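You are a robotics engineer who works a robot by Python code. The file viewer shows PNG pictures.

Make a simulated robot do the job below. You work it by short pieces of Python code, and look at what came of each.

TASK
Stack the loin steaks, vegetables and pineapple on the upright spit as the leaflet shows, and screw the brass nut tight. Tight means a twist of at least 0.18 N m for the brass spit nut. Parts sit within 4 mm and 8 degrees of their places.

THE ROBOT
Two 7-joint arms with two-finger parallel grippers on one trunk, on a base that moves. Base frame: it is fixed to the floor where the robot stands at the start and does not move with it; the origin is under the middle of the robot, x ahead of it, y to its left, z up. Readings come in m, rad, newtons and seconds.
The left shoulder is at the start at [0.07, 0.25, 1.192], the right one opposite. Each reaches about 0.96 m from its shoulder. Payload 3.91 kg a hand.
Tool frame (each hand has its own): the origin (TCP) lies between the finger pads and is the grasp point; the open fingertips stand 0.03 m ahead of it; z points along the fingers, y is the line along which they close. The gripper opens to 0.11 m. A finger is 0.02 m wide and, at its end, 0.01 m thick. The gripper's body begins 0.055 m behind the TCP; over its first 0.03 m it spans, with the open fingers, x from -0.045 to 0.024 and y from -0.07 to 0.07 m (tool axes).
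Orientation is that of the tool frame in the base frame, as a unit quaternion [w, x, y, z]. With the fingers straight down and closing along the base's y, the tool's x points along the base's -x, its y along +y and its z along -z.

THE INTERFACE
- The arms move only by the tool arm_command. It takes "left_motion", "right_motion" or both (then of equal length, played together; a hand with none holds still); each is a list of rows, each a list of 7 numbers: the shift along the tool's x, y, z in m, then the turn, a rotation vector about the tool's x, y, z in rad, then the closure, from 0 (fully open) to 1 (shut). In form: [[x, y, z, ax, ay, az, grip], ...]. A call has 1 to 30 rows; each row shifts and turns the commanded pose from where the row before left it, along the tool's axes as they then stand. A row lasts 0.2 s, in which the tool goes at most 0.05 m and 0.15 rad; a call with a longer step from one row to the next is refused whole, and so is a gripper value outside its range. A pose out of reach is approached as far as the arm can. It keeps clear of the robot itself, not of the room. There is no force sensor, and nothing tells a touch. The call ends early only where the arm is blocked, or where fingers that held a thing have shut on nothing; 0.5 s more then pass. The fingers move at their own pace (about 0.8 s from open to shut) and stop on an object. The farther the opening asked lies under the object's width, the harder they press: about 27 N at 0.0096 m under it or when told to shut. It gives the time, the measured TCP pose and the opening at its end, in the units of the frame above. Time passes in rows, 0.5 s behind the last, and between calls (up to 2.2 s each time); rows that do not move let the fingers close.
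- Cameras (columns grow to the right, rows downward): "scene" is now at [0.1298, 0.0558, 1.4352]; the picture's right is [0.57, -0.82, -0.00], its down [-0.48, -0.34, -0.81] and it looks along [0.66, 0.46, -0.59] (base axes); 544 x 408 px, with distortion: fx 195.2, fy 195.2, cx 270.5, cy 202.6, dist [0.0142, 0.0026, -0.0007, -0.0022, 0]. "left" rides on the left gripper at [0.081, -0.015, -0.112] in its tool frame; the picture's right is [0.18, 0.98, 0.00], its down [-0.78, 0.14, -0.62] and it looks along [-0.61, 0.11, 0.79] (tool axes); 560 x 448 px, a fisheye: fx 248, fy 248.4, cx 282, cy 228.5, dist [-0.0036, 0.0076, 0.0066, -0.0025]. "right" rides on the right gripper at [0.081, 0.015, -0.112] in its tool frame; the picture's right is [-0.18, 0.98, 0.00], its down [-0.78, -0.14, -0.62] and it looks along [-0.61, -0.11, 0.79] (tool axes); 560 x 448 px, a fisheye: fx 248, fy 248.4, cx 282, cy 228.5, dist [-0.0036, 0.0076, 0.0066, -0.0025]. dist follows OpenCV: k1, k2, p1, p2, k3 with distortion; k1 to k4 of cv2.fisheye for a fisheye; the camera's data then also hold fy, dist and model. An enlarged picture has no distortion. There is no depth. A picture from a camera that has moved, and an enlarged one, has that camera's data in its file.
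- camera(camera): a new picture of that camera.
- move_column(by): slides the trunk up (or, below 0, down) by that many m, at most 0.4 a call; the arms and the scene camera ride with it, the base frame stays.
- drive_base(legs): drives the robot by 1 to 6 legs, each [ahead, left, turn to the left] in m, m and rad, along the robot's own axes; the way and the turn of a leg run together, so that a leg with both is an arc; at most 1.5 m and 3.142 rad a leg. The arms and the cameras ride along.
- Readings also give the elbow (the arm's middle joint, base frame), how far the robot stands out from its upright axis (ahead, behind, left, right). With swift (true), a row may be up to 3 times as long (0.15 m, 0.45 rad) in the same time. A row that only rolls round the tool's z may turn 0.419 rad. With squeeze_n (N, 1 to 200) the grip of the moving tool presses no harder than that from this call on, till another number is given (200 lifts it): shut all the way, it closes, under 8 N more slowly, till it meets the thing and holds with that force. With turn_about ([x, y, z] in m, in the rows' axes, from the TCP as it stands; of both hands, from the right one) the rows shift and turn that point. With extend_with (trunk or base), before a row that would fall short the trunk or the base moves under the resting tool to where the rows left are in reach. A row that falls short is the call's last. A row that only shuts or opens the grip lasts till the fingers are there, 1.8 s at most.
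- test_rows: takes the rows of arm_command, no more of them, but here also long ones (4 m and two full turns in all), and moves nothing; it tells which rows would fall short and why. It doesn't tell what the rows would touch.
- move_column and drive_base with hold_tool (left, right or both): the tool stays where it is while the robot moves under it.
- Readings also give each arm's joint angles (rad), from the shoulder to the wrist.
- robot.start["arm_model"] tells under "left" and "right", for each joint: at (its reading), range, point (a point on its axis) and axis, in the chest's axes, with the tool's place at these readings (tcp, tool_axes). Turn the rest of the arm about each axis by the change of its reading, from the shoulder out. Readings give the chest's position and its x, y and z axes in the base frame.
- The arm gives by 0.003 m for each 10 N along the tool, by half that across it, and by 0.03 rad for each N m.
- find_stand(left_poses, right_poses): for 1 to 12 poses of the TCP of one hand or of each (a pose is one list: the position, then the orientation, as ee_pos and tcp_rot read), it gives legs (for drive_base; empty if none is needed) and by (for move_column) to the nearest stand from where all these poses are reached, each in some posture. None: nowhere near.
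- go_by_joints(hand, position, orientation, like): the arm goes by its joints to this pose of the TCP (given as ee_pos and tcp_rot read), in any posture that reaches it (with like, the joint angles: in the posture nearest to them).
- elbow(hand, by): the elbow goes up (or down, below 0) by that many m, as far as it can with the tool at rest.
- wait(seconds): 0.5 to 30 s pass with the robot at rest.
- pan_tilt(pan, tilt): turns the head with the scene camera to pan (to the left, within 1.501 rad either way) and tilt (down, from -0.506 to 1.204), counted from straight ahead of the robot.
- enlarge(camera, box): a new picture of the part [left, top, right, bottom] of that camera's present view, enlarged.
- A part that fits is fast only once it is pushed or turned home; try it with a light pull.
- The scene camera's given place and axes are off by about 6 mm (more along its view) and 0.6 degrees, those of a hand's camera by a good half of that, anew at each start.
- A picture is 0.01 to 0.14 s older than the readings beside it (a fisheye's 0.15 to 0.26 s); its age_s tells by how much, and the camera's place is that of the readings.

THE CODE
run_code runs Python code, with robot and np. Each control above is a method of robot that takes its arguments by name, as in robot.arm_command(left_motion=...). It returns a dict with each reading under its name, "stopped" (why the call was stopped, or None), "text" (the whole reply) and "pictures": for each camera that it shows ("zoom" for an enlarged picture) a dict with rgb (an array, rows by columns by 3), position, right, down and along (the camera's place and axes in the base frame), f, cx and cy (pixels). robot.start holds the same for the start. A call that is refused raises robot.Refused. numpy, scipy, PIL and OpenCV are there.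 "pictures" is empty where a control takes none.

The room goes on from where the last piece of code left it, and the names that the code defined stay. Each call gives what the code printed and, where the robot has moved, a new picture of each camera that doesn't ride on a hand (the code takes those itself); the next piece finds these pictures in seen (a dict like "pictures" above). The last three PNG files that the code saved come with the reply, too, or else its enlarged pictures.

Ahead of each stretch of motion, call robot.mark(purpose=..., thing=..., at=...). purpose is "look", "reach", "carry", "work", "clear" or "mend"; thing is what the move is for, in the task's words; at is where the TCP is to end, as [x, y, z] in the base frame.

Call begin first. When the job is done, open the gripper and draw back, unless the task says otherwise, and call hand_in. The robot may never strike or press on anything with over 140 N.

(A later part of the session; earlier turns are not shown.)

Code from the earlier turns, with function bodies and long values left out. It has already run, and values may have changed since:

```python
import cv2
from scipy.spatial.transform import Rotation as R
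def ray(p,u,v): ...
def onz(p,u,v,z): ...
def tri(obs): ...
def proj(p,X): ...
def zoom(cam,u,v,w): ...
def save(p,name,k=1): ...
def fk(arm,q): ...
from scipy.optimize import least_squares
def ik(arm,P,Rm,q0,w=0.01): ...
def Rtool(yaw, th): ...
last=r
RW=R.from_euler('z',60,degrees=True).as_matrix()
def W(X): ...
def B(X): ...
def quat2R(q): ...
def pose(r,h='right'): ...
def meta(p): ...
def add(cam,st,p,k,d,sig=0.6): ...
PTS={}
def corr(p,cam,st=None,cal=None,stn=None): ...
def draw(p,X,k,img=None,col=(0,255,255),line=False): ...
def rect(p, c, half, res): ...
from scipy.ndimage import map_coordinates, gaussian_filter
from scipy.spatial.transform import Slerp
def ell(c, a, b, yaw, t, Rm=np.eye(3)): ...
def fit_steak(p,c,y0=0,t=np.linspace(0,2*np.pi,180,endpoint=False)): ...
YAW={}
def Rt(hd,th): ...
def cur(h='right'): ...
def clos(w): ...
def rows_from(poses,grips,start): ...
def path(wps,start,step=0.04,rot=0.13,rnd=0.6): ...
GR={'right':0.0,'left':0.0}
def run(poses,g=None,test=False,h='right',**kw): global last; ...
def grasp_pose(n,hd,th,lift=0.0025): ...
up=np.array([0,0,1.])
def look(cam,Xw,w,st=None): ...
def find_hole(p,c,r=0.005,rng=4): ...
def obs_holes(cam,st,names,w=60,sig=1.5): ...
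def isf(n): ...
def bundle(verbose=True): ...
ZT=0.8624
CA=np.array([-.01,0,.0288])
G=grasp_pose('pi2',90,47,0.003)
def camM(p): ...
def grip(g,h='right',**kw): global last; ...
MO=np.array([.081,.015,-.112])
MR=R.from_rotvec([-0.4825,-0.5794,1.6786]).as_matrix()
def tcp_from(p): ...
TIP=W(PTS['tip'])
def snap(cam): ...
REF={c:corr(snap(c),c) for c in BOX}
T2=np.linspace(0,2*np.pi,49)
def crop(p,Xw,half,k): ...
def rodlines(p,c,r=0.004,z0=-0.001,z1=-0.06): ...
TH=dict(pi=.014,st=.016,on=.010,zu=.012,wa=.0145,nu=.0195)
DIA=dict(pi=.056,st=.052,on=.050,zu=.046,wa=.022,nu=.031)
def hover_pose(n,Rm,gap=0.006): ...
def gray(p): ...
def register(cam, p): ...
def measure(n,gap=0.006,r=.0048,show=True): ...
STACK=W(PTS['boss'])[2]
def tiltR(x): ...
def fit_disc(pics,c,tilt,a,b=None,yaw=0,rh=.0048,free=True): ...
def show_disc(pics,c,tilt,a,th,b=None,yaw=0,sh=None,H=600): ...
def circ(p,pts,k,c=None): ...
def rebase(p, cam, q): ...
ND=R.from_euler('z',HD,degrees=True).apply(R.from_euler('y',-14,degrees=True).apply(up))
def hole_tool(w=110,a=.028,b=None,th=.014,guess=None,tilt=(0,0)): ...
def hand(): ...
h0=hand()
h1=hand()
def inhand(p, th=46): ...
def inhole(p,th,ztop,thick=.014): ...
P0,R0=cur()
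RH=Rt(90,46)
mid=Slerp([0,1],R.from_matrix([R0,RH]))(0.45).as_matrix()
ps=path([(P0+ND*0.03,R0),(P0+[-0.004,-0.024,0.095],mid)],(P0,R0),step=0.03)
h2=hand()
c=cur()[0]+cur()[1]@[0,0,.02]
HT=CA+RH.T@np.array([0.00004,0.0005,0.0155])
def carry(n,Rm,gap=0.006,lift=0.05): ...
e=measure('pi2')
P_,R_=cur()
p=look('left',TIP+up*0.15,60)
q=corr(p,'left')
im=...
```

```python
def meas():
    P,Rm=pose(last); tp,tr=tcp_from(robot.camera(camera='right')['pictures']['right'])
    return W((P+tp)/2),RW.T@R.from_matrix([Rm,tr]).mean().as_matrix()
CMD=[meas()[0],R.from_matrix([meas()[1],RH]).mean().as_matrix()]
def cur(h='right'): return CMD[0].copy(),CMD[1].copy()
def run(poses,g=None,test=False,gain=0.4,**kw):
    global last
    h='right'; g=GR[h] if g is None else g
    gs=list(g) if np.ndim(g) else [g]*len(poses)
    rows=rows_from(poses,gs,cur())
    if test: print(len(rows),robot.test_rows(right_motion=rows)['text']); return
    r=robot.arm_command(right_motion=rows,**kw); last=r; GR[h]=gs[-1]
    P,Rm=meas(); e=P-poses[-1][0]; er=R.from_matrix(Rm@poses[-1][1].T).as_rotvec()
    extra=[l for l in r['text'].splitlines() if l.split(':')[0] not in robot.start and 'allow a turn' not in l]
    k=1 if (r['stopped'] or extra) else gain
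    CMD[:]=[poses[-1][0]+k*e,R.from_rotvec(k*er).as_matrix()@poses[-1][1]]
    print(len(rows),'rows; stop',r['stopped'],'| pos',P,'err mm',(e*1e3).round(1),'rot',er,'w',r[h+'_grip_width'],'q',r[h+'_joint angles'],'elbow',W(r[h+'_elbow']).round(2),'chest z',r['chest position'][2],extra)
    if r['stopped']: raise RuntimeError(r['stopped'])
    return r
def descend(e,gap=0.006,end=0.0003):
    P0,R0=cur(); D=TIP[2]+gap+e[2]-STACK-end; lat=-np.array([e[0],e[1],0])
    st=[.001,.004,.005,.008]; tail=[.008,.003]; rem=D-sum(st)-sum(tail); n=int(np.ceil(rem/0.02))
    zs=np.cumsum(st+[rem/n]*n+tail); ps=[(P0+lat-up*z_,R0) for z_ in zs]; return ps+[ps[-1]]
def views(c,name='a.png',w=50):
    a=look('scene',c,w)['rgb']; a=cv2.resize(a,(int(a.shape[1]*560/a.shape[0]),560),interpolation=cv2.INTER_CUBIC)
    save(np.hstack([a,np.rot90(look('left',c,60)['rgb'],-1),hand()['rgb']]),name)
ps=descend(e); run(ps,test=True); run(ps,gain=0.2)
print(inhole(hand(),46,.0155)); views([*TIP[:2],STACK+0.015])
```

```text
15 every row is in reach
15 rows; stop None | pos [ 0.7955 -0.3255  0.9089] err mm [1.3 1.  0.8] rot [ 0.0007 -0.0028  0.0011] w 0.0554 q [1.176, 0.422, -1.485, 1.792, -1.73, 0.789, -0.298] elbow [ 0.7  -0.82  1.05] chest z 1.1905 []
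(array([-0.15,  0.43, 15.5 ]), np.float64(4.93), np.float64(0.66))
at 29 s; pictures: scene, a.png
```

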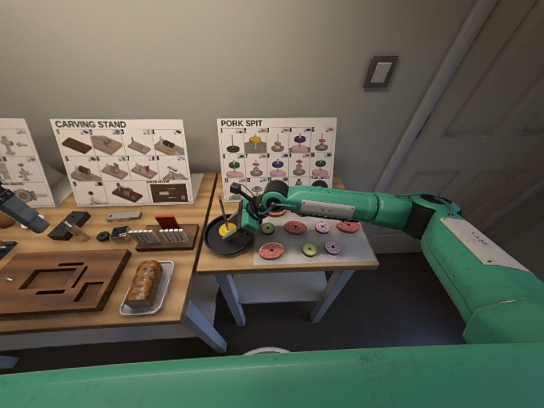

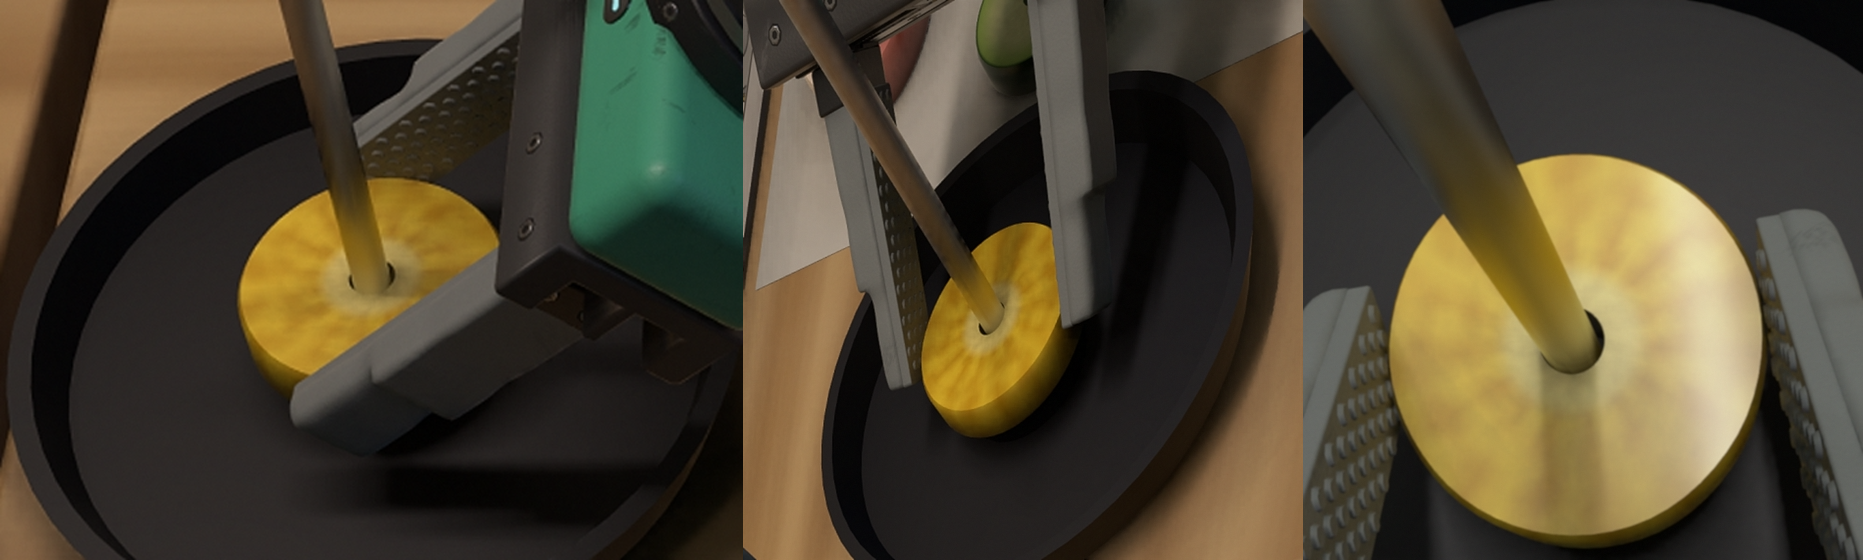

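```python
NAME=dict(pi='pineapple slice',st='loin steak',on='onion slice',zu='zucchini slice',wa='steel top disc',nu='brass spit nut')
def release_and_reach(prev,n,hd,th=46,lift=0.0012,back=None,extra=0.018):
    global G,STACK
    STACK+=TH[prev[:2]]
    P0,R0=cur(); G=grasp_pose(n,hd,th,lift)
    bk=P0+(np.array([0,-0.055,0.035]) if back is None else np.array(back))
    robot.mark(purpose='clear',thing=NAME[prev[:2]],at=B(bk).tolist())
    grip(clos(DIA[prev[:2]]+0.017))
    robot.mark(purpose='reach',thing=NAME[n[:2]],at=B(G[0]).tolist())
    ps=path([(bk,R0),(G[0]+up*0.045,G[1]),(G[0]+up*0.012,G[1])],(P0,R0),step=0.038)+[(G[0]+up*0.004,G[1]),G,G,G]
    g1=clos(DIA[n[:2]]+extra); g1=GR['right'] if abs(g1-GR['right'])<0.03 else g1
    run(ps,[GR['right']]*3+[g1]*(len(ps)-3))
def locate(names):
    # true hand position from the holes of parts still on the table
    obs=[]
    for n in names:
        p=corr(look('right',W(PTS[n]),60),'right'); c,r_,q=find_hole(p,W(PTS[n]),{'wash':.0045,'nut':.0042}.get(n,.0048))
        if q>.6: obs.append((p,proj(p,B(c)),PTS[n]))
    def f(x):
        out=[]
        for p,uv,X in obs:
            o=np.array(p['position']); out.append((proj(p,o+R.from_rotvec(x[3:]).inv().apply(X-o-B(x[:3])))-uv)/p['f']/0.0005)
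        return np.r_[np.concatenate(out),x[3:]/0.0015,x[:3]/.003]
    s=least_squares(f,np.zeros(6),x_scale=1e-3); tp,tr=tcp_from(robot.camera(camera='right')['pictures']['right'])
    o=np.array(obs[0][0]['position']); A=W(o+R.from_rotvec(s.x[3:]).apply(tp+tr@CA-o))+s.x[:3]
    print(len(obs),'holes; corner rel. part mm',((A-[*W(PTS[names[0]])[:2],ZT])*1e3).round(2),'res',np.abs(s.fun).max().round(1)); return A
release_and_reach('pi2','st1',90+YAW['st1'],lift=0.0015)
A=locate(['st1','zu1','st3']); views(W(PTS['st1']))
```

```text
grip 0.0734 None [ 0.7945 -0.3256  0.9086]
11 rows; stop None | pos [ 0.7276 -0.4645  0.8919] err mm [-0.1 -0.   0.8] rot [-0.0001 -0.0005 -0.0059] w 0.0734 q [1.098, 0.791, -1.485, 2.051, -1.543, 0.796, -0.632] elbow [ 0.62 -0.95  1.06] chest z 1.1917 []
3 holes; corner rel. part mm [0.23 0.09 1.83] res 0.7
at 32 s; pictures: scene, a.png
```

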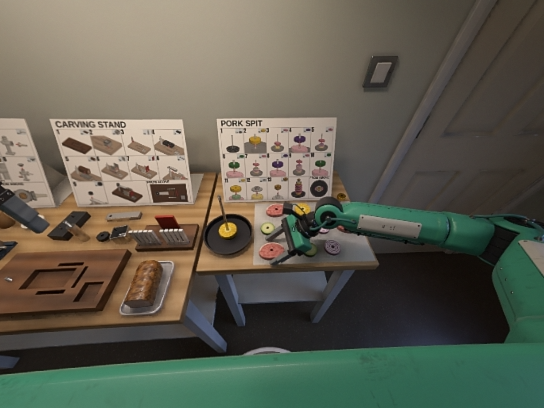

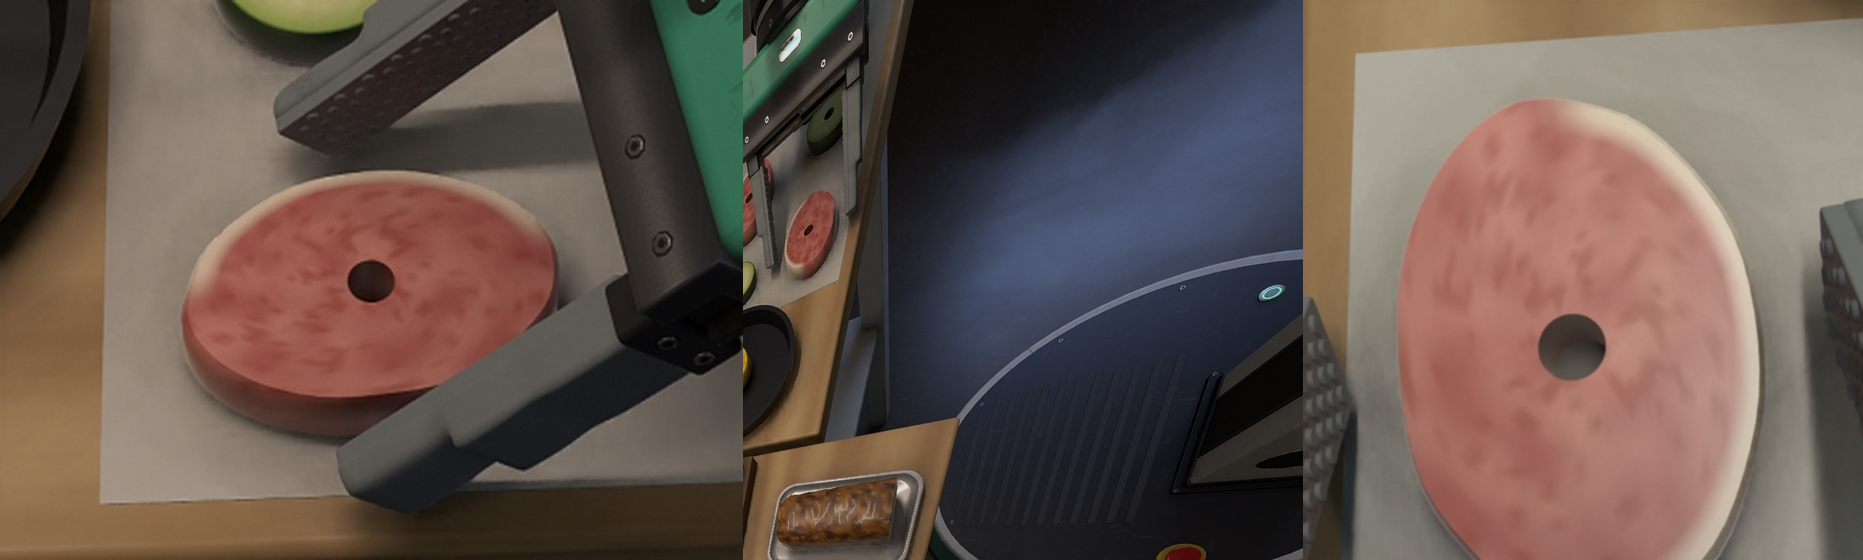

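```python
def tipcheck():
    out=[]
    for cam in REF:
        q=register(cam,snap(cam)); u,v=np.round(proj(REF[cam],B(TIP-up*.006))).astype(int); a,b=gray(REF[cam]),gray(q)
        m=cv2.matchTemplate(b[v-55:v+56,u-55:u+56],a[v-25:v+26,u-25:u+26],cv2.TM_CCOEFF_NORMED); j,i=np.unravel_index(m.argmax(),m.shape)
        sub=lambda l,c,r:.5*(l-r)/(l-2*c+r); s=np.array([i-30+sub(*m[j,i-1:i+2]),j-30+sub(*m[j-1:j+2,i])])
        out.append((q,*(proj(REF[cam],B(TIP))+s))); print(' match',round(float(m.max()),2))
    X,res=tri(out); print('tip moved mm',((W(X)-TIP)*1e3).round(2))
tipcheck()
HB=[212.,125.,352.,265.]
def close_on(n,A,th=46,f=9):
    global HT,ZTOP,h1
    grip(1.0,squeeze_n=f); ZTOP=W(PTS[n])[2]-A[2]; h1=hand(); c=inhole(h1,th,ZTOP); print('in hand',c)
    HT=CA+Rt(90,th).T@(c[0]*1e-3)
close_on('st1',A)
robot.mark(purpose='carry',thing='first loin steak',at=B(hover_pose('st1',RH,STACK-TIP[2])[0]).tolist())
ps=carry('st1',RH); run(ps[:3]+[ps[2]])
h2=hand(); print(inhole(h2,46,ZTOP)); save(np.hstack([h1['rgb'],h2['rgb']]),'a.png',1.3)
print(fit_steak(inhand(h2,46),RH@HT))
```

```text
scene shift [2.41 2.08] 51 [0.55 0.33]
 match 0.98
left shift [-1.23 -0.36] 83 [0.19 0.09]
 match 0.95
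tip moved mm [-0.07 -0.36 -0.09]
grip 0.0519 None [ 0.7276 -0.4634  0.8911]
in hand (array([-0.31, -0.11, 14.02]), np.float64(4.76), np.float64(0.76))
4 rows; stop None | pos [ 0.7353 -0.4504  0.9772] err mm [ 0.6 -0.8  2. ] rot [-0.0001  0.0001  0.0069] w 0.0515 q [1.223, 0.764, -1.401, 2.107, -1.487, 0.892, -0.476] elbow [ 0.64 -0.94  1.09] chest z 1.1916 []
(array([-0.28, -0.12, 14.02]), np.float64(4.8), np.float64(0.5))
(array([-0.2207, -0.1521,  0.8869, 38.0531, 26.0644]), np.float64(-8.676283420768122))
at 36 s; pictures: scene, a.png
```

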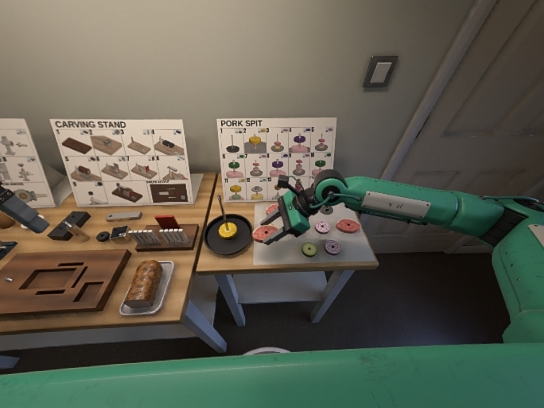

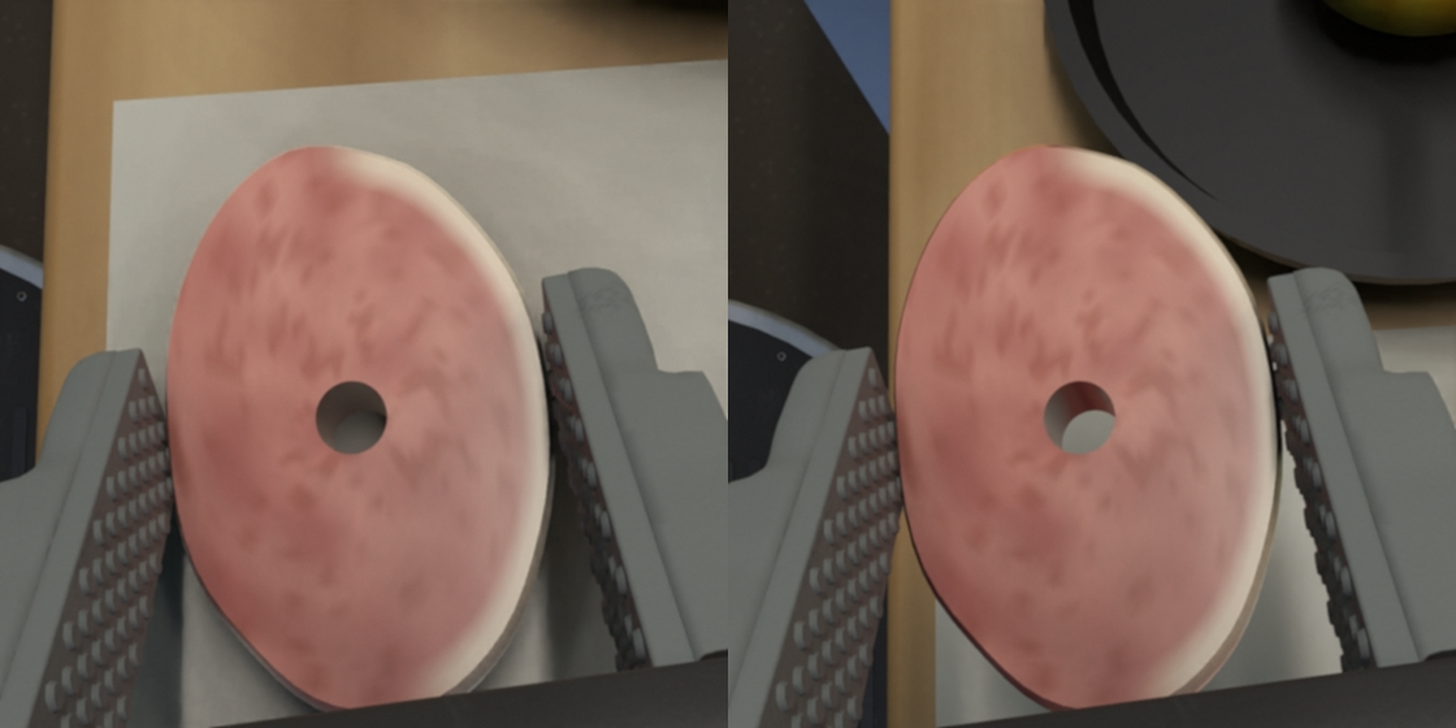

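```python
RS=Rt(89.3,46)
run(carry('st1',RS,lift=0)); print(inhole(hand(),46,ZTOP)); e=measure('st1')
```

```text
12 rows; stop None | pos [ 0.7939 -0.3242  1.0866] err mm [-0.1  0.7 -0.6] rot [ 0.0029 -0.0021 -0.0027] w 0.0515 q [1.459, 0.421, -1.367, 1.873, -1.527, 0.951, -0.134] elbow [ 0.72 -0.82  1.15] chest z 1.1911 []
(array([-0.37,  0.18, 14.02]), np.float64(4.56), np.float64(0.91))
scene shift [3.72 1.14] 15 [0.29 0.08]
scene [-2.46  0.37  0.  ] 4.42 0.51
left shift [-2.7  -0.78] 39 [0.29 0.24]
left [-1.43  2.59  0.  ] 4.66 0.83
hole - aim mm [-0.46  0.95 -1.27] res [0.38 0.38]
slip mm [-0.05  0.21  0.  ] 4.65 0.96 by readings [ 0.32  0.84 -0.8 ]
at 38 s; pictures: scene, a.png
```

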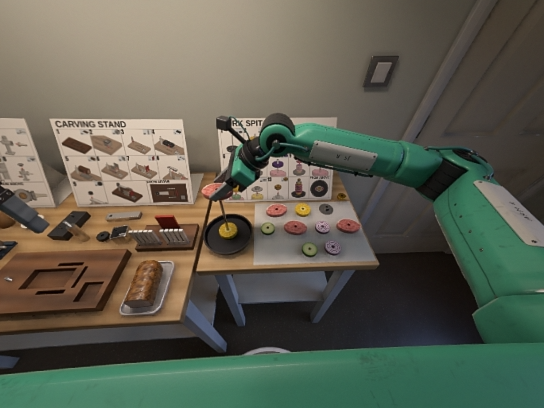

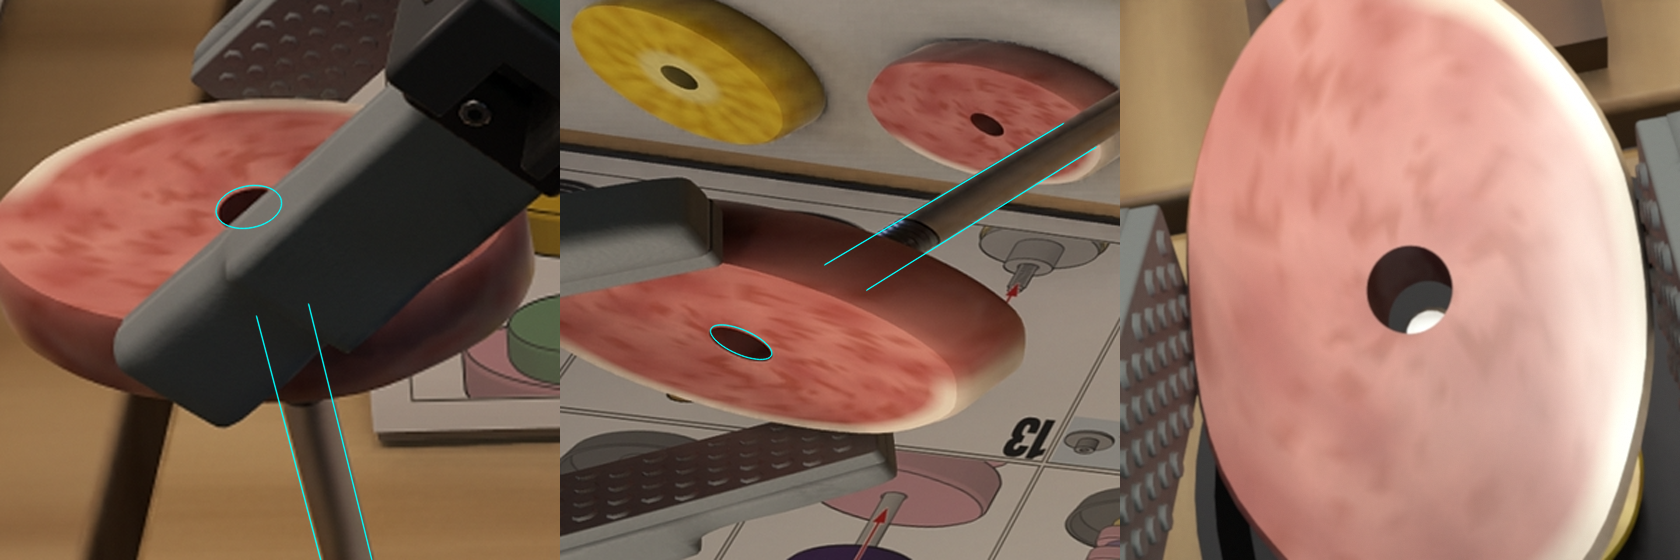

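```python
def through(n,e,gap=0.006,r=.0048):
    full=robot.camera(camera='right')['pictures']['right']; tp,tr=tcp_from(full); cp=W(tp+tr@HT)
    pc=corr(look('right',cp,60),'right'); c,r_,sc=find_hole(pc,cp,r,rng=2)
    zt=c[2]-TH[n[:2]]-gap-e[2]; g=gaussian_filter(gray(pc),1)
    m=np.zeros(g.shape,'uint8'); cv2.fillPoly(m,[np.round(proj(pc,B(ell(c,r-.0007,r-.0007,0,T2)))).astype(np.int32)],1)
    hi=np.percentile(g[m>0],99.5); b=(g>(hi+np.median(g[m>0]))/2).astype('uint8')
    ed=(cv2.dilate(b,np.ones((3,3)))-cv2.erode(b,np.ones((3,3))))*m; vs,us=np.nonzero(ed)
    if len(us)<20 or hi<150: print('tip not seen'); return None
    P=np.array([W(onz(pc,u,v,zt))[:2] for u,v in zip(us,vs)])
    s=least_squares(lambda x:np.linalg.norm(P-c[:2]-x*1e-3,axis=1)*1e3-3.0,[0,0],loss='soft_l1',f_scale=.2)
    print('through the hole: hole - tip mm',(-s.x).round(2),len(us),np.abs(s.fun).mean().round(2)); return -s.x*1e-3
t=through('st1',e)
e=np.array([-.0002,.00095,-.0011])
assert t is None or np.linalg.norm(t-e[:2])<.001
run(descend(e),gain=0.2); print(inhole(hand(),46,ZTOP)); views([*TIP[:2],STACK+0.015])
```

```text
through the hole: hole - tip mm [0.18 0.87] 118 0.06
14 rows; stop None | pos [ 0.7947 -0.3248  0.9269] err mm [0.5 0.8 0.4] rot [ 0.0011 -0.0018 -0.0028] w 0.0515 q [1.227, 0.428, -1.51, 1.815, -1.723, 0.773, -0.243] elbow [ 0.7  -0.82  1.07] chest z 1.193 []
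(array([-0.51, -0.14, 14.02]), np.float64(4.87), np.float64(0.66))
at 41 s; pictures: scene, a.png
```

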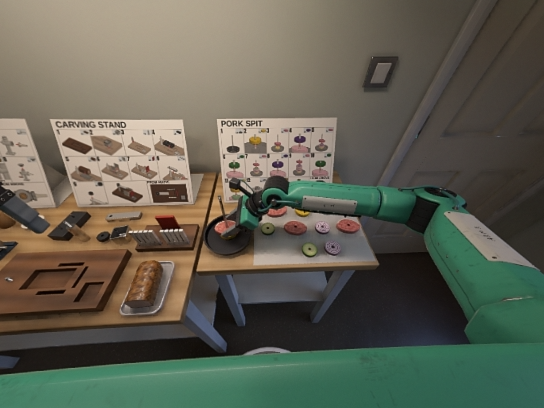

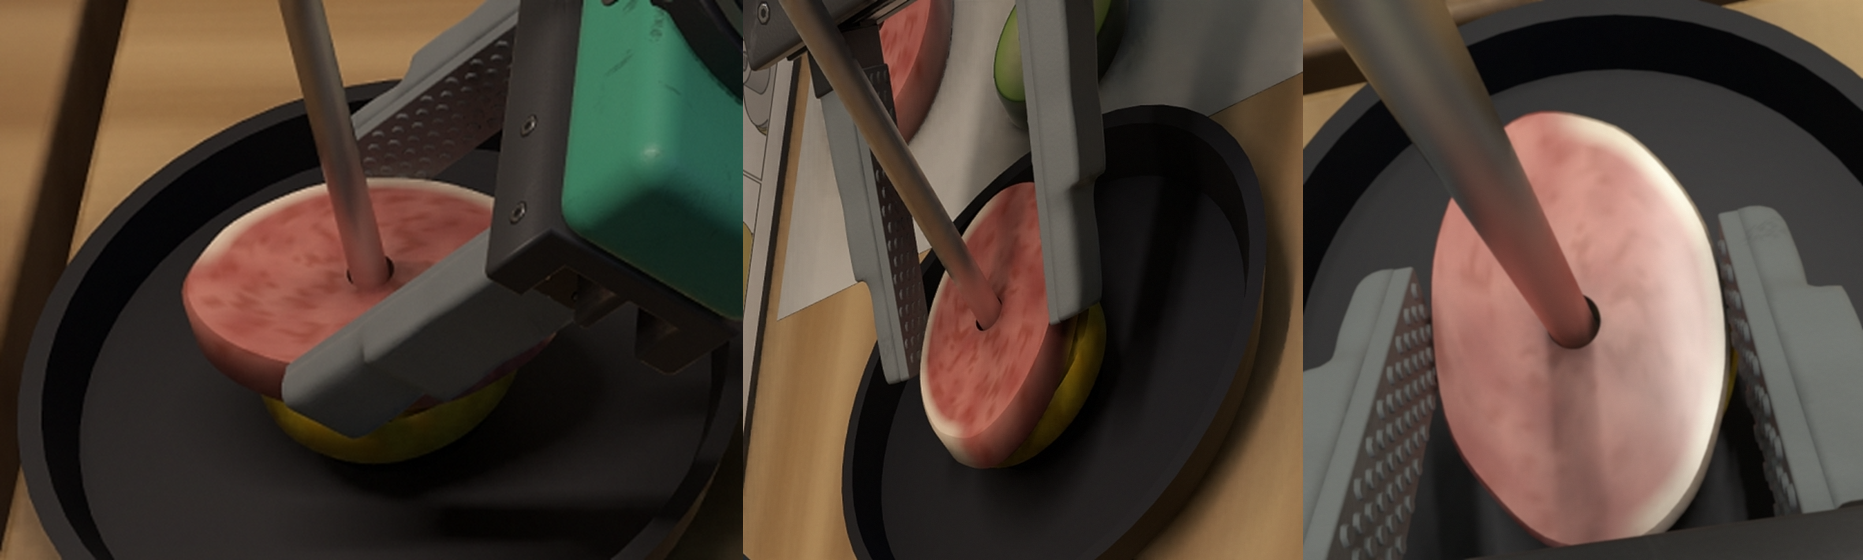

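```python
release_and_reach('st1','on2',90,lift=0.0008)
A=locate(['on2','zu2','on1','st2']); tipcheck()
save(np.hstack([cv2.resize(look('scene',W(PTS['on2']),45)['rgb'],(743,560)),hand()['rgb']]),'a.png')
def steak_yaw():
    q=register('scene',snap('scene')); p=rebase(look('scene',[*TIP[:2],STACK],44),'scene',q); x,f_=fit_steak(p,[*TIP[:2],STACK]); print('steak on spit',x,f_); return p,x
p,x=steak_yaw()
```

```text
grip 0.0685 None [ 0.7945 -0.3252  0.9266]
16 rows; stop None | pos [ 0.7347 -0.6607  0.8909] err mm [ 0.8 -0.6  0.5] rot [ 0.0046  0.0032 -0.0031] w 0.0685 q [1.0, 1.25, -1.391, 2.053, -1.178, 0.82, -1.098] elbow [ 0.48 -1.05  1.12] chest z 1.1921 []
4 holes; corner rel. part mm [-0.25 -0.6   1.31] res 0.7
scene shift [1.01 2.45] 49 [0.75 0.57]
 match 0.98
left shift [-0.28 -0.06] 114 [0.02 0.06]
 match 0.98
tip moved mm [ 0.   -0.14 -0.12]
scene shift [0.99 2.48] 49 [0.76 0.56]
steak on spit [ 1.3788 -0.2452  0.1152 38.4054 26.2709] -9.588230459041673
at 45 s; pictures: scene, a.png
```

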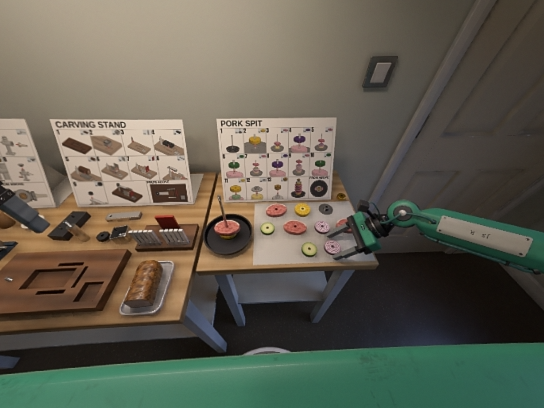

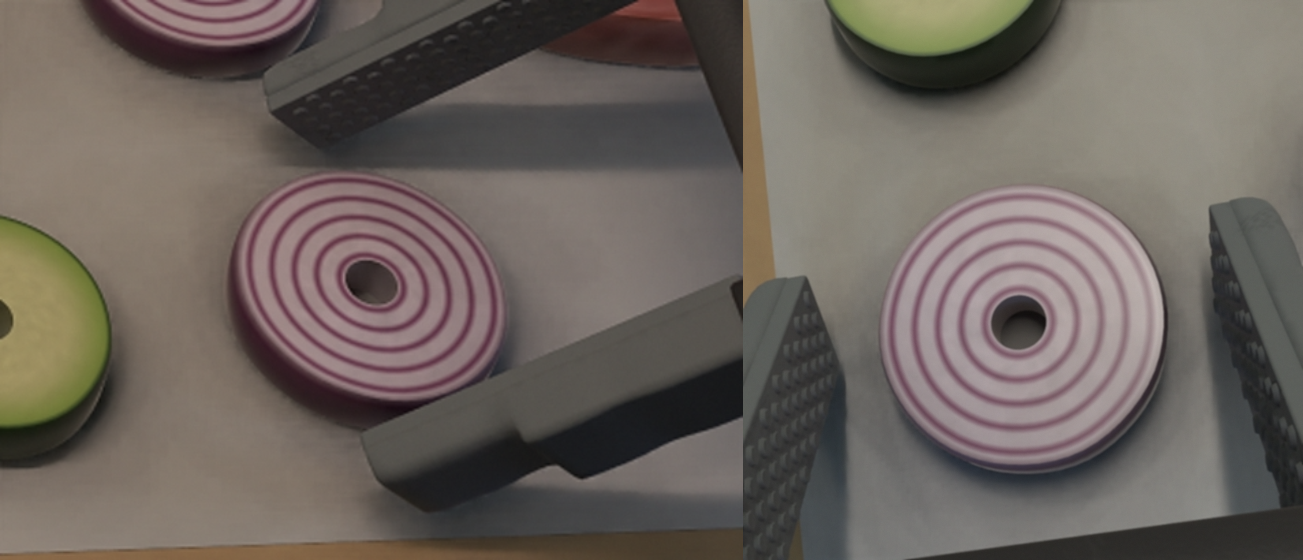

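```python
def close_on(n,A,th=46,f=9,adj=None):
    global HT,ZTOP,h1,last
    if adj is None: grip(1.0,squeeze_n=f)
    else:
        P0,R0=cur(); A=A+adj; rows=rows_from([(P0+adj,R0)],[GR['right']],(P0,R0))+[[0,0,0,0,0,0,1.0]]
        last=robot.arm_command(right_motion=rows,squeeze_n=f); GR['right']=1.0; CMD[0]=P0+adj; print('grip',last['right_grip_width'],last['stopped'])
    ZTOP=W(PTS[n])[2]-A[2]; h1=hand(); c=inhole(h1,th,ZTOP); print('in hand',c)
    HT=CA+Rt(90,th).T@(c[0]*1e-3)
close_on('on2',A,f=8,adj=np.array([0,.0005,-.0008]))
robot.mark(purpose='carry',thing='first onion slice',at=B(hover_pose('on2',RH,STACK-TIP[2])[0]).tolist())
ps=carry('on2',RH); run(ps[:2]+[ps[1]]*2)
h2=hand(); print(inhole(h2,46,ZTOP)); c=cur()[0]+cur()[1]@HT
save(np.hstack([h1['rgb'],h2['rgb'],cv2.resize(look('scene',c,45)['rgb'],(743,560))]),'a.png')
```

```text
grip 0.0502 None
in hand (array([-0.05,  0.49, 10.21]), np.float64(4.71), np.float64(0.86))
4 rows; stop None | pos [ 0.7353 -0.6556  0.9375] err mm [ 0.1 -1.2 -0.3] rot [-0.0005 -0.0002 -0.0021] w 0.0498 q [1.105, 1.271, -1.388, 2.108, -1.157, 0.871, -1.012] elbow [ 0.48 -1.05  1.13] chest z 1.1913 []
(array([-0.04,  0.55, 10.21]), np.float64(4.71), np.float64(0.56))
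at 48 s; pictures: scene, a.png
```

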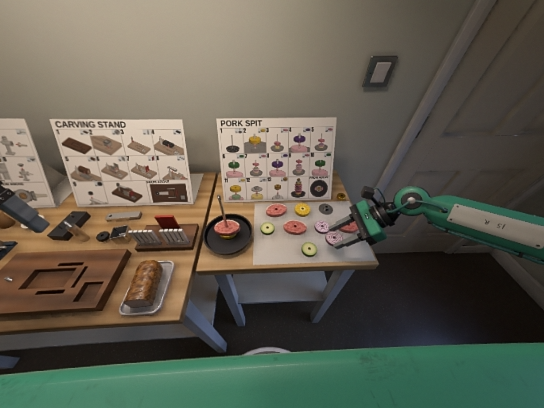

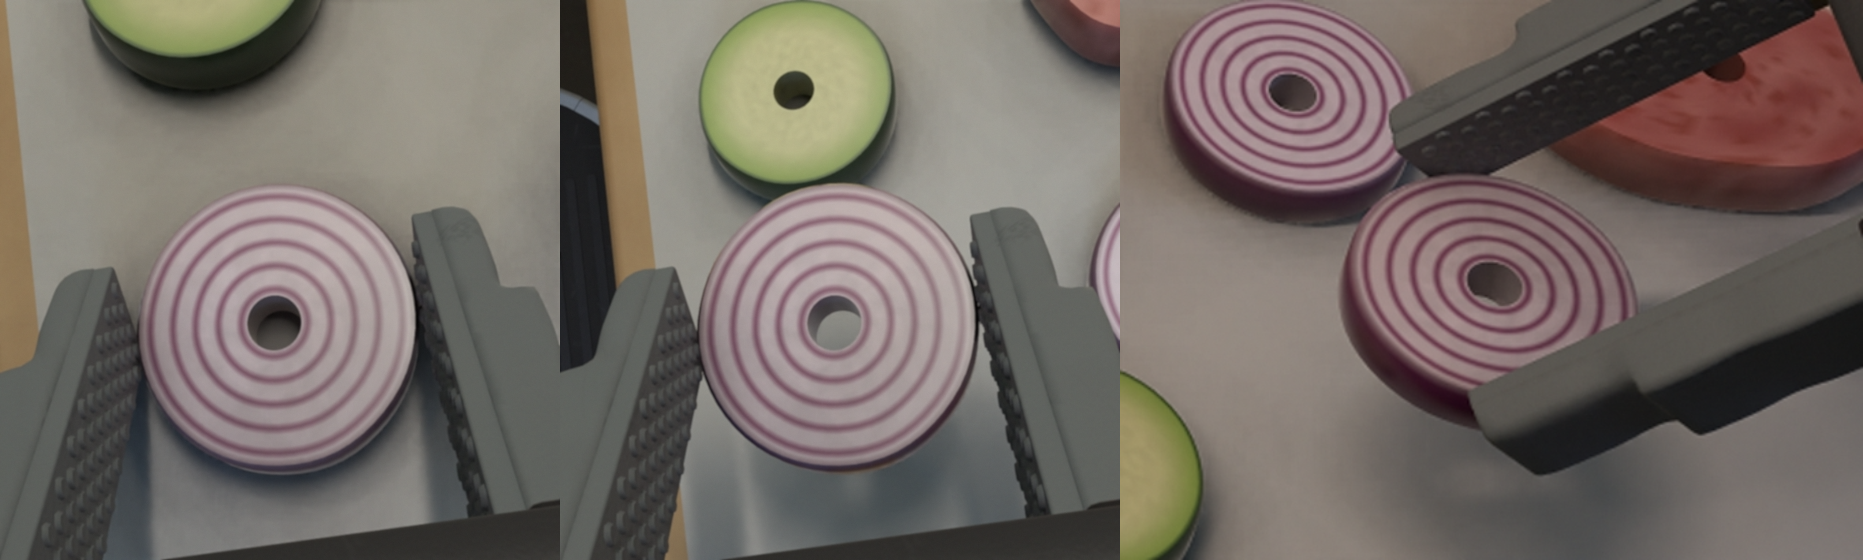

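```python
run(carry('on2',RH,lift=0)); print(inhole(hand(),46,ZTOP)); e=measure('on2'); t=through('on2',e)
```

```text
16 rows; stop None | pos [ 0.7925 -0.3238  1.0838] err mm [-1.4  1.7 -1.2] rot [-0.0055 -0.004  -0.0016] w 0.0498 q [1.496, 0.426, -1.412, 1.871, -1.492, 0.92, -0.155] elbow [ 0.72 -0.82  1.16] chest z 1.1911 []
(array([-0.15,  0.7 , 10.21]), np.float64(4.59), np.float64(0.81))
scene shift [ 3.46 -1.05] 20 [0.89 0.44]
scene [-2.16  1.59  0.  ] 4.49 0.21
left shift [-2.22 -0.58] 46 [0.22 0.15]
left [-3.64  4.57  0.  ] 4.61 0.74
hole - aim mm [-1.37  1.93 -1.33] res [0.46 0.46]
slip mm [-0.13  0.18  0.  ] 4.65 0.85 by readings [-1.81  1.5  -1.81]
through the hole: hole - tip mm [-1.22  1.6 ] 150 0.06
at 51 s; pictures: scene, a.png
```

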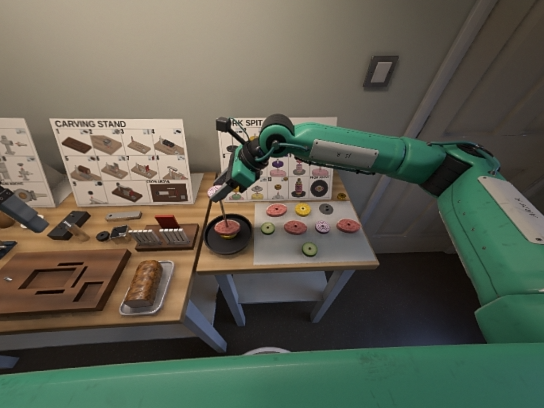

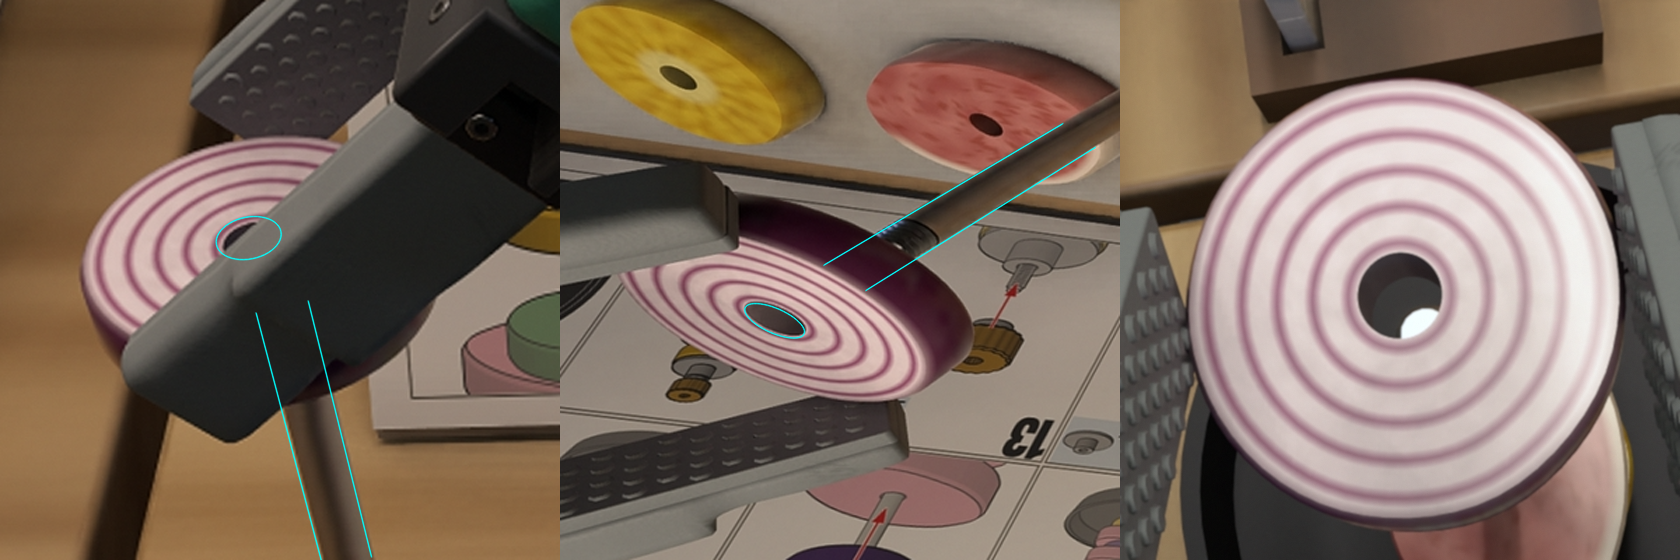

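```python
def nudge(e,gap,newgap):
    P0,R0=cur(); T=(P0-np.array([e[0],e[1],e[2]+gap-newgap]),R0); run([T,T,T],gain=0.2)
nudge(np.array([-.0013,.0017,-.0015]),.006,.002)
e=measure('on2',gap=.002); t=through('on2',e,gap=.002)
```

```text
3 rows; stop None | pos [ 0.7945 -0.3262  1.0802] err mm [-0.2  0.3 -1.8] rot [-0.002  -0.0027  0.0003] w 0.0498 q [1.492, 0.431, -1.414, 1.871, -1.492, 0.918, -0.162] elbow [ 0.72 -0.82  1.16] chest z 1.191 []
scene shift [ 3.28 -1.01] 20 [0.12 0.13]
scene [3.04 4.39 0.  ] 4.42 0.24
left shift [-2.46 -0.32] 51 [0.29 0.18]
left [-0.   -0.67  0.  ] 4.64 0.74
hole - aim mm [-1.98  2.97  3.09] res [1.07 1.07]
slip mm [ 0.05 -0.19  0.  ] 4.85 0.75 by readings [ 0.42 -1.66 -0.8 ]
through the hole: hole - tip mm [ 0.68 -1.84] 371 0.08
at 52 s; pictures: scene, a.png
```

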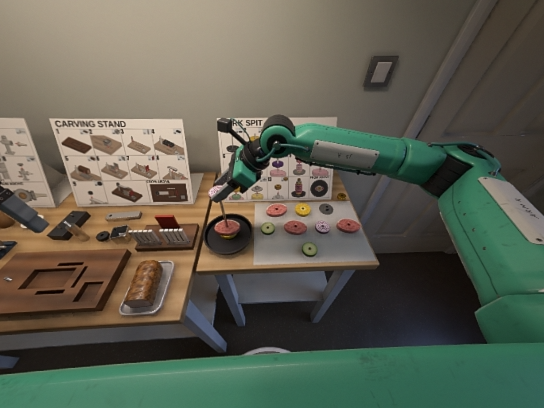

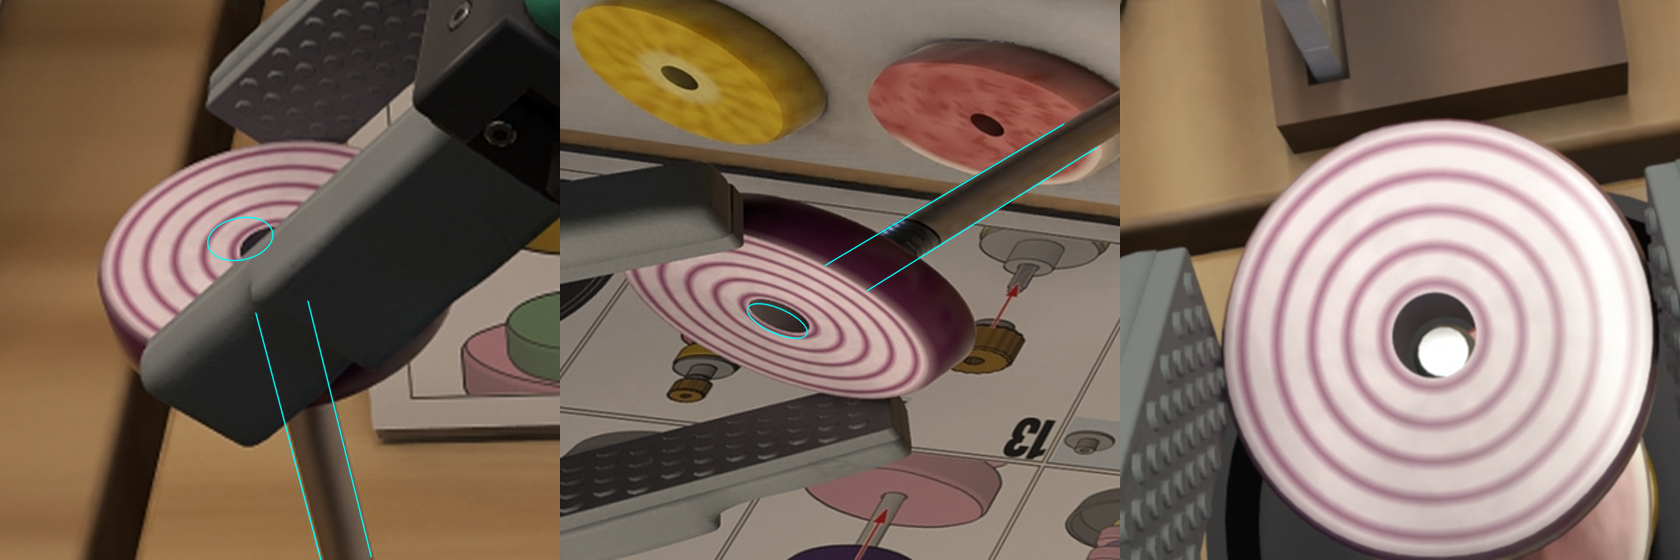

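```python
def align(n,gap=0.006,r=.0048):
    c0=TIP+up*(TH[n[:2]]+gap); P,Rm=meas(); e0=P+Rm@HT-c0; print('by readings',(e0*1e3).round(2))
    q=register('left',snap('left')); c,r_,sc=find_hole(q,c0+e0,r,rng=5); dl=c-W(q['position']); dl/=dl[2]; print('left r,q',round(r_,2),round(sc,2))
    t=through(n,e0,gap,r); dr=Rm@(HT-MO); dr/=dr[2]
    qs=register('scene',snap('scene')); cs,rs,scs=find_hole(qs,c0+e0,r,rng=3); ds=cs-W(qs['position']); ds/=np.linalg.norm(ds); dn=dl/np.linalg.norm(dl)
    def f(x):
        out=[np.cross(c0+x-c,dn)/.0002,(x-e0)/.001]
        if t is not None: out.append((x[:2]-dr[:2]*(x[2]-e0[2])-t)/.0002)
        if scs>.7: out.append(np.cross(c0+x-cs,ds)/.0003)
        return np.concatenate(out)
    s=least_squares(f,e0,x_scale=1e-3); print('hole - aim mm',(s.x*1e3).round(2),'worst res',np.abs(s.fun).max().round(1),'scene q',round(scs,2))
    ims=[]
    for qq in(qs,q):
        qq=crop(qq,TIP,200,1); im=draw(qq,B(ell(c0+s.x,r,r,0,T2)),1.4,line=True)
        for l in rodlines(qq,TIP): draw(qq,l,1.4,im,line=True)
        ims.append(im)
    save(np.hstack(ims+[hand()['rgb']]),'b.png')
    return s.x,(np.abs(s.fun).max()<3 and t is not None and sc>.6)
def descend(e,gap=0.006,end=0.0003,k=0.8):
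    P0,R0=cur(); D=TIP[2]+gap+e[2]-STACK-end; lat=-k*np.array([e[0],e[1],0])
    st=[max(gap+e[2]-.0025,.0003),.003,.004,.008]; tail=[.008,.003]; rem=D-sum(st)-sum(tail); n=int(np.ceil(rem/0.02))
    zs=np.cumsum(st+[rem/n]*n+tail); ps=[(P0+lat+np.array([-.002,0,-1])*z_,R0) for z_ in zs]; return ps+[ps[-1]]
e,ok=align('on2',.002); assert ok and np.linalg.norm(e[:2])<.0015
run(descend(e,.002),gain=0.2); print(inhole(hand(),46,ZTOP)); views([*TIP[:2],STACK+0.012])
```

```text
by readings [ 0.6  -0.76 -0.89]
left shift [-2.46 -0.32] 51 [0.29 0.18]
left r,q 4.66 0.74
through the hole: hole - tip mm [ 0.28 -0.79] 373 0.06
scene shift [ 3.25 -0.97] 20 [0.1  0.17]
hole - aim mm [ 0.3  -0.99 -0.25] worst res 0.6 scene q 0.36
13 rows; stop None | pos [ 0.7934 -0.326   0.9405] err mm [-0.7 -0.3  0.1] rot [ 0.0024 -0.0024 -0.0006] w 0.0498 q [1.29, 0.429, -1.546, 1.824, -1.67, 0.757, -0.246] elbow [ 0.71 -0.82  1.09] chest z 1.1929 []
(array([-0.06,  0.42, 10.21]), np.float64(4.82), np.float64(0.58))
at 55 s; pictures: scene, b.png, a.png
```

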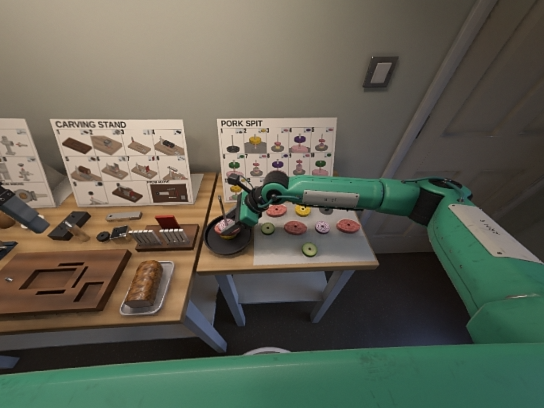

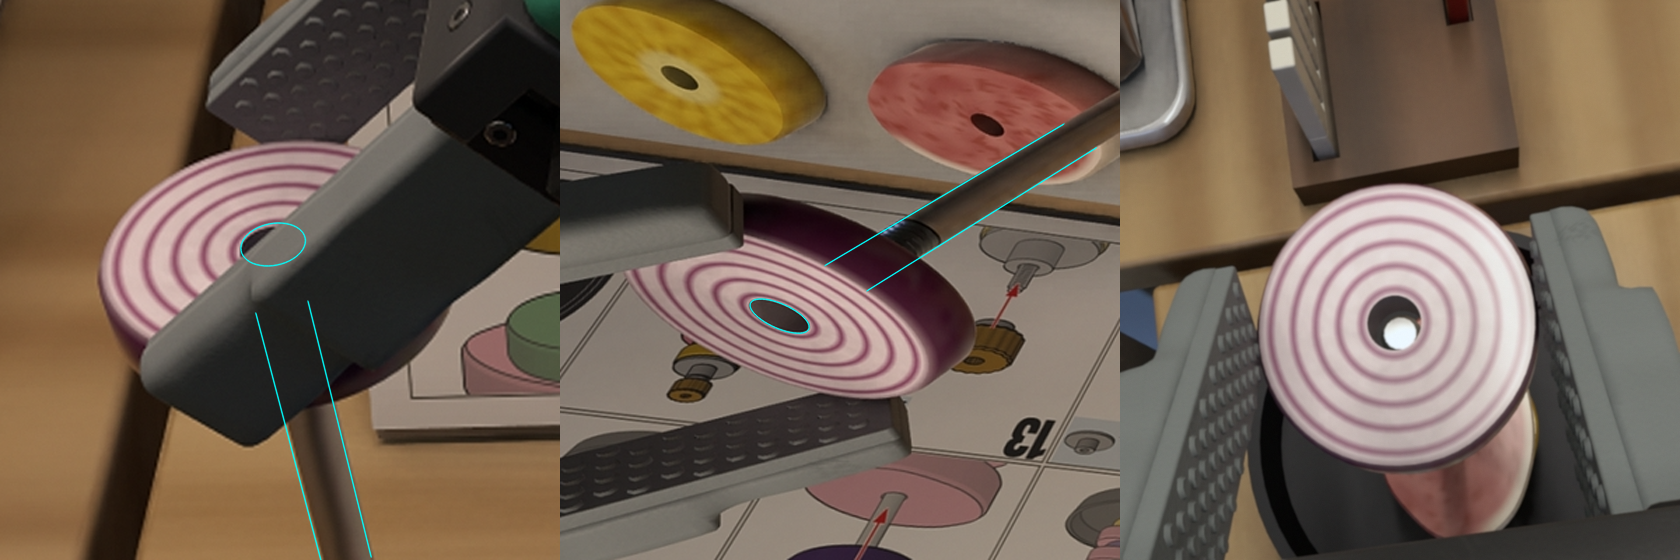

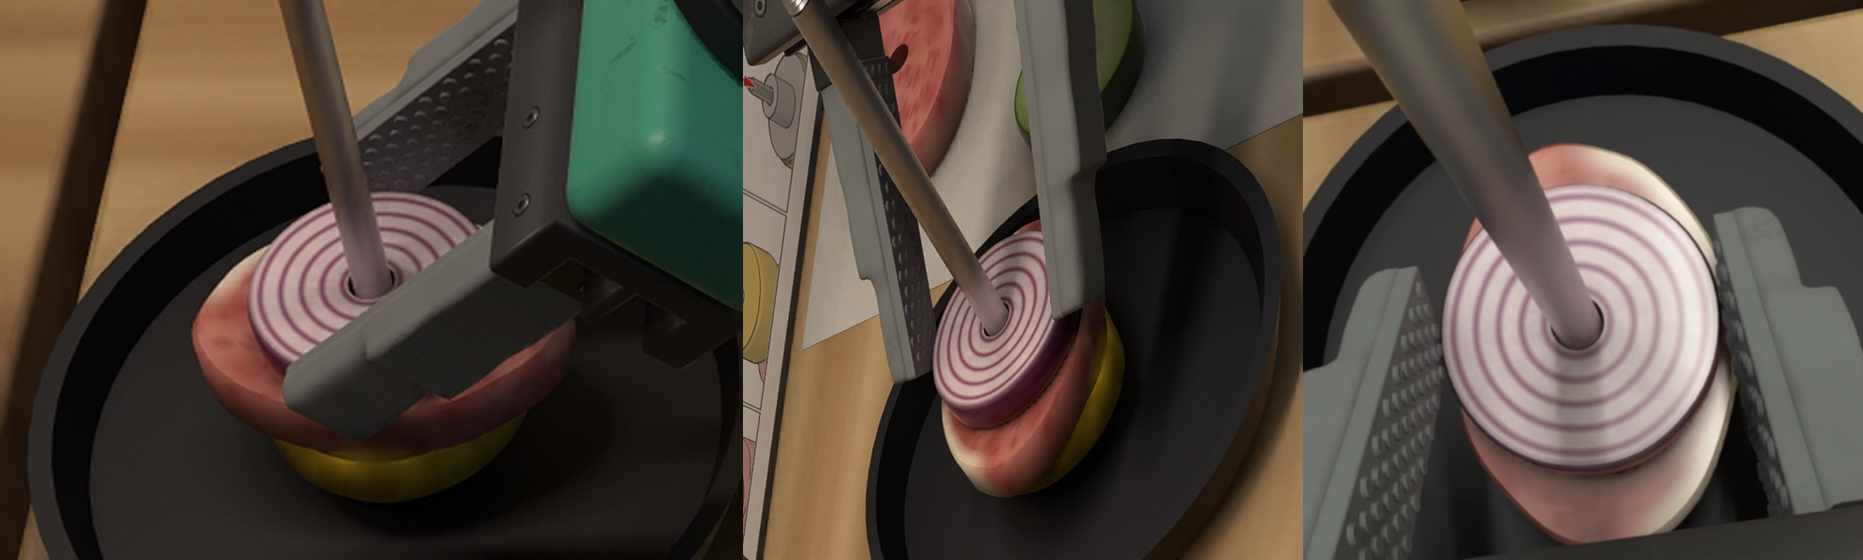

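```python
def pre(n,others):
    global A
    A=locate([n]+others); tipcheck()
    save(np.hstack([cv2.resize(look('scene',W(PTS[n]),45)['rgb'],(743,560)),hand()['rgb'],np.rot90(look('left',[*TIP[:2],STACK],60)['rgb'],-1)]),'a.png')
release_and_reach('on2','st2',90+YAW['st2'],lift=0.001)
pre('st2',['zu1','st3','pi1','zu2'])
```

```text
grip 0.0669 None [ 0.7942 -0.3247  0.9401]
13 rows; stop None | pos [ 0.8117 -0.5499  0.8897] err mm [-0.6 -0.1 -0.9] rot [-0.0025  0.0012  0.0049] w 0.0669 q [1.155, 0.937, -1.51, 1.941, -1.466, 0.689, -0.616] elbow [ 0.58 -0.99  1.09] chest z 1.192 []
4 holes; corner rel. part mm [-0.16 -1.29  0.85] res 1.6
scene shift [1.63 1.79] 48 [0.94 0.6 ]
 match 0.98
left shift [-1.38 -0.27] 93 [0.14 0.08]
 match 0.96
tip moved mm [-0.06 -0.22 -0.02]
at 58 s; pictures: scene, a.png
```

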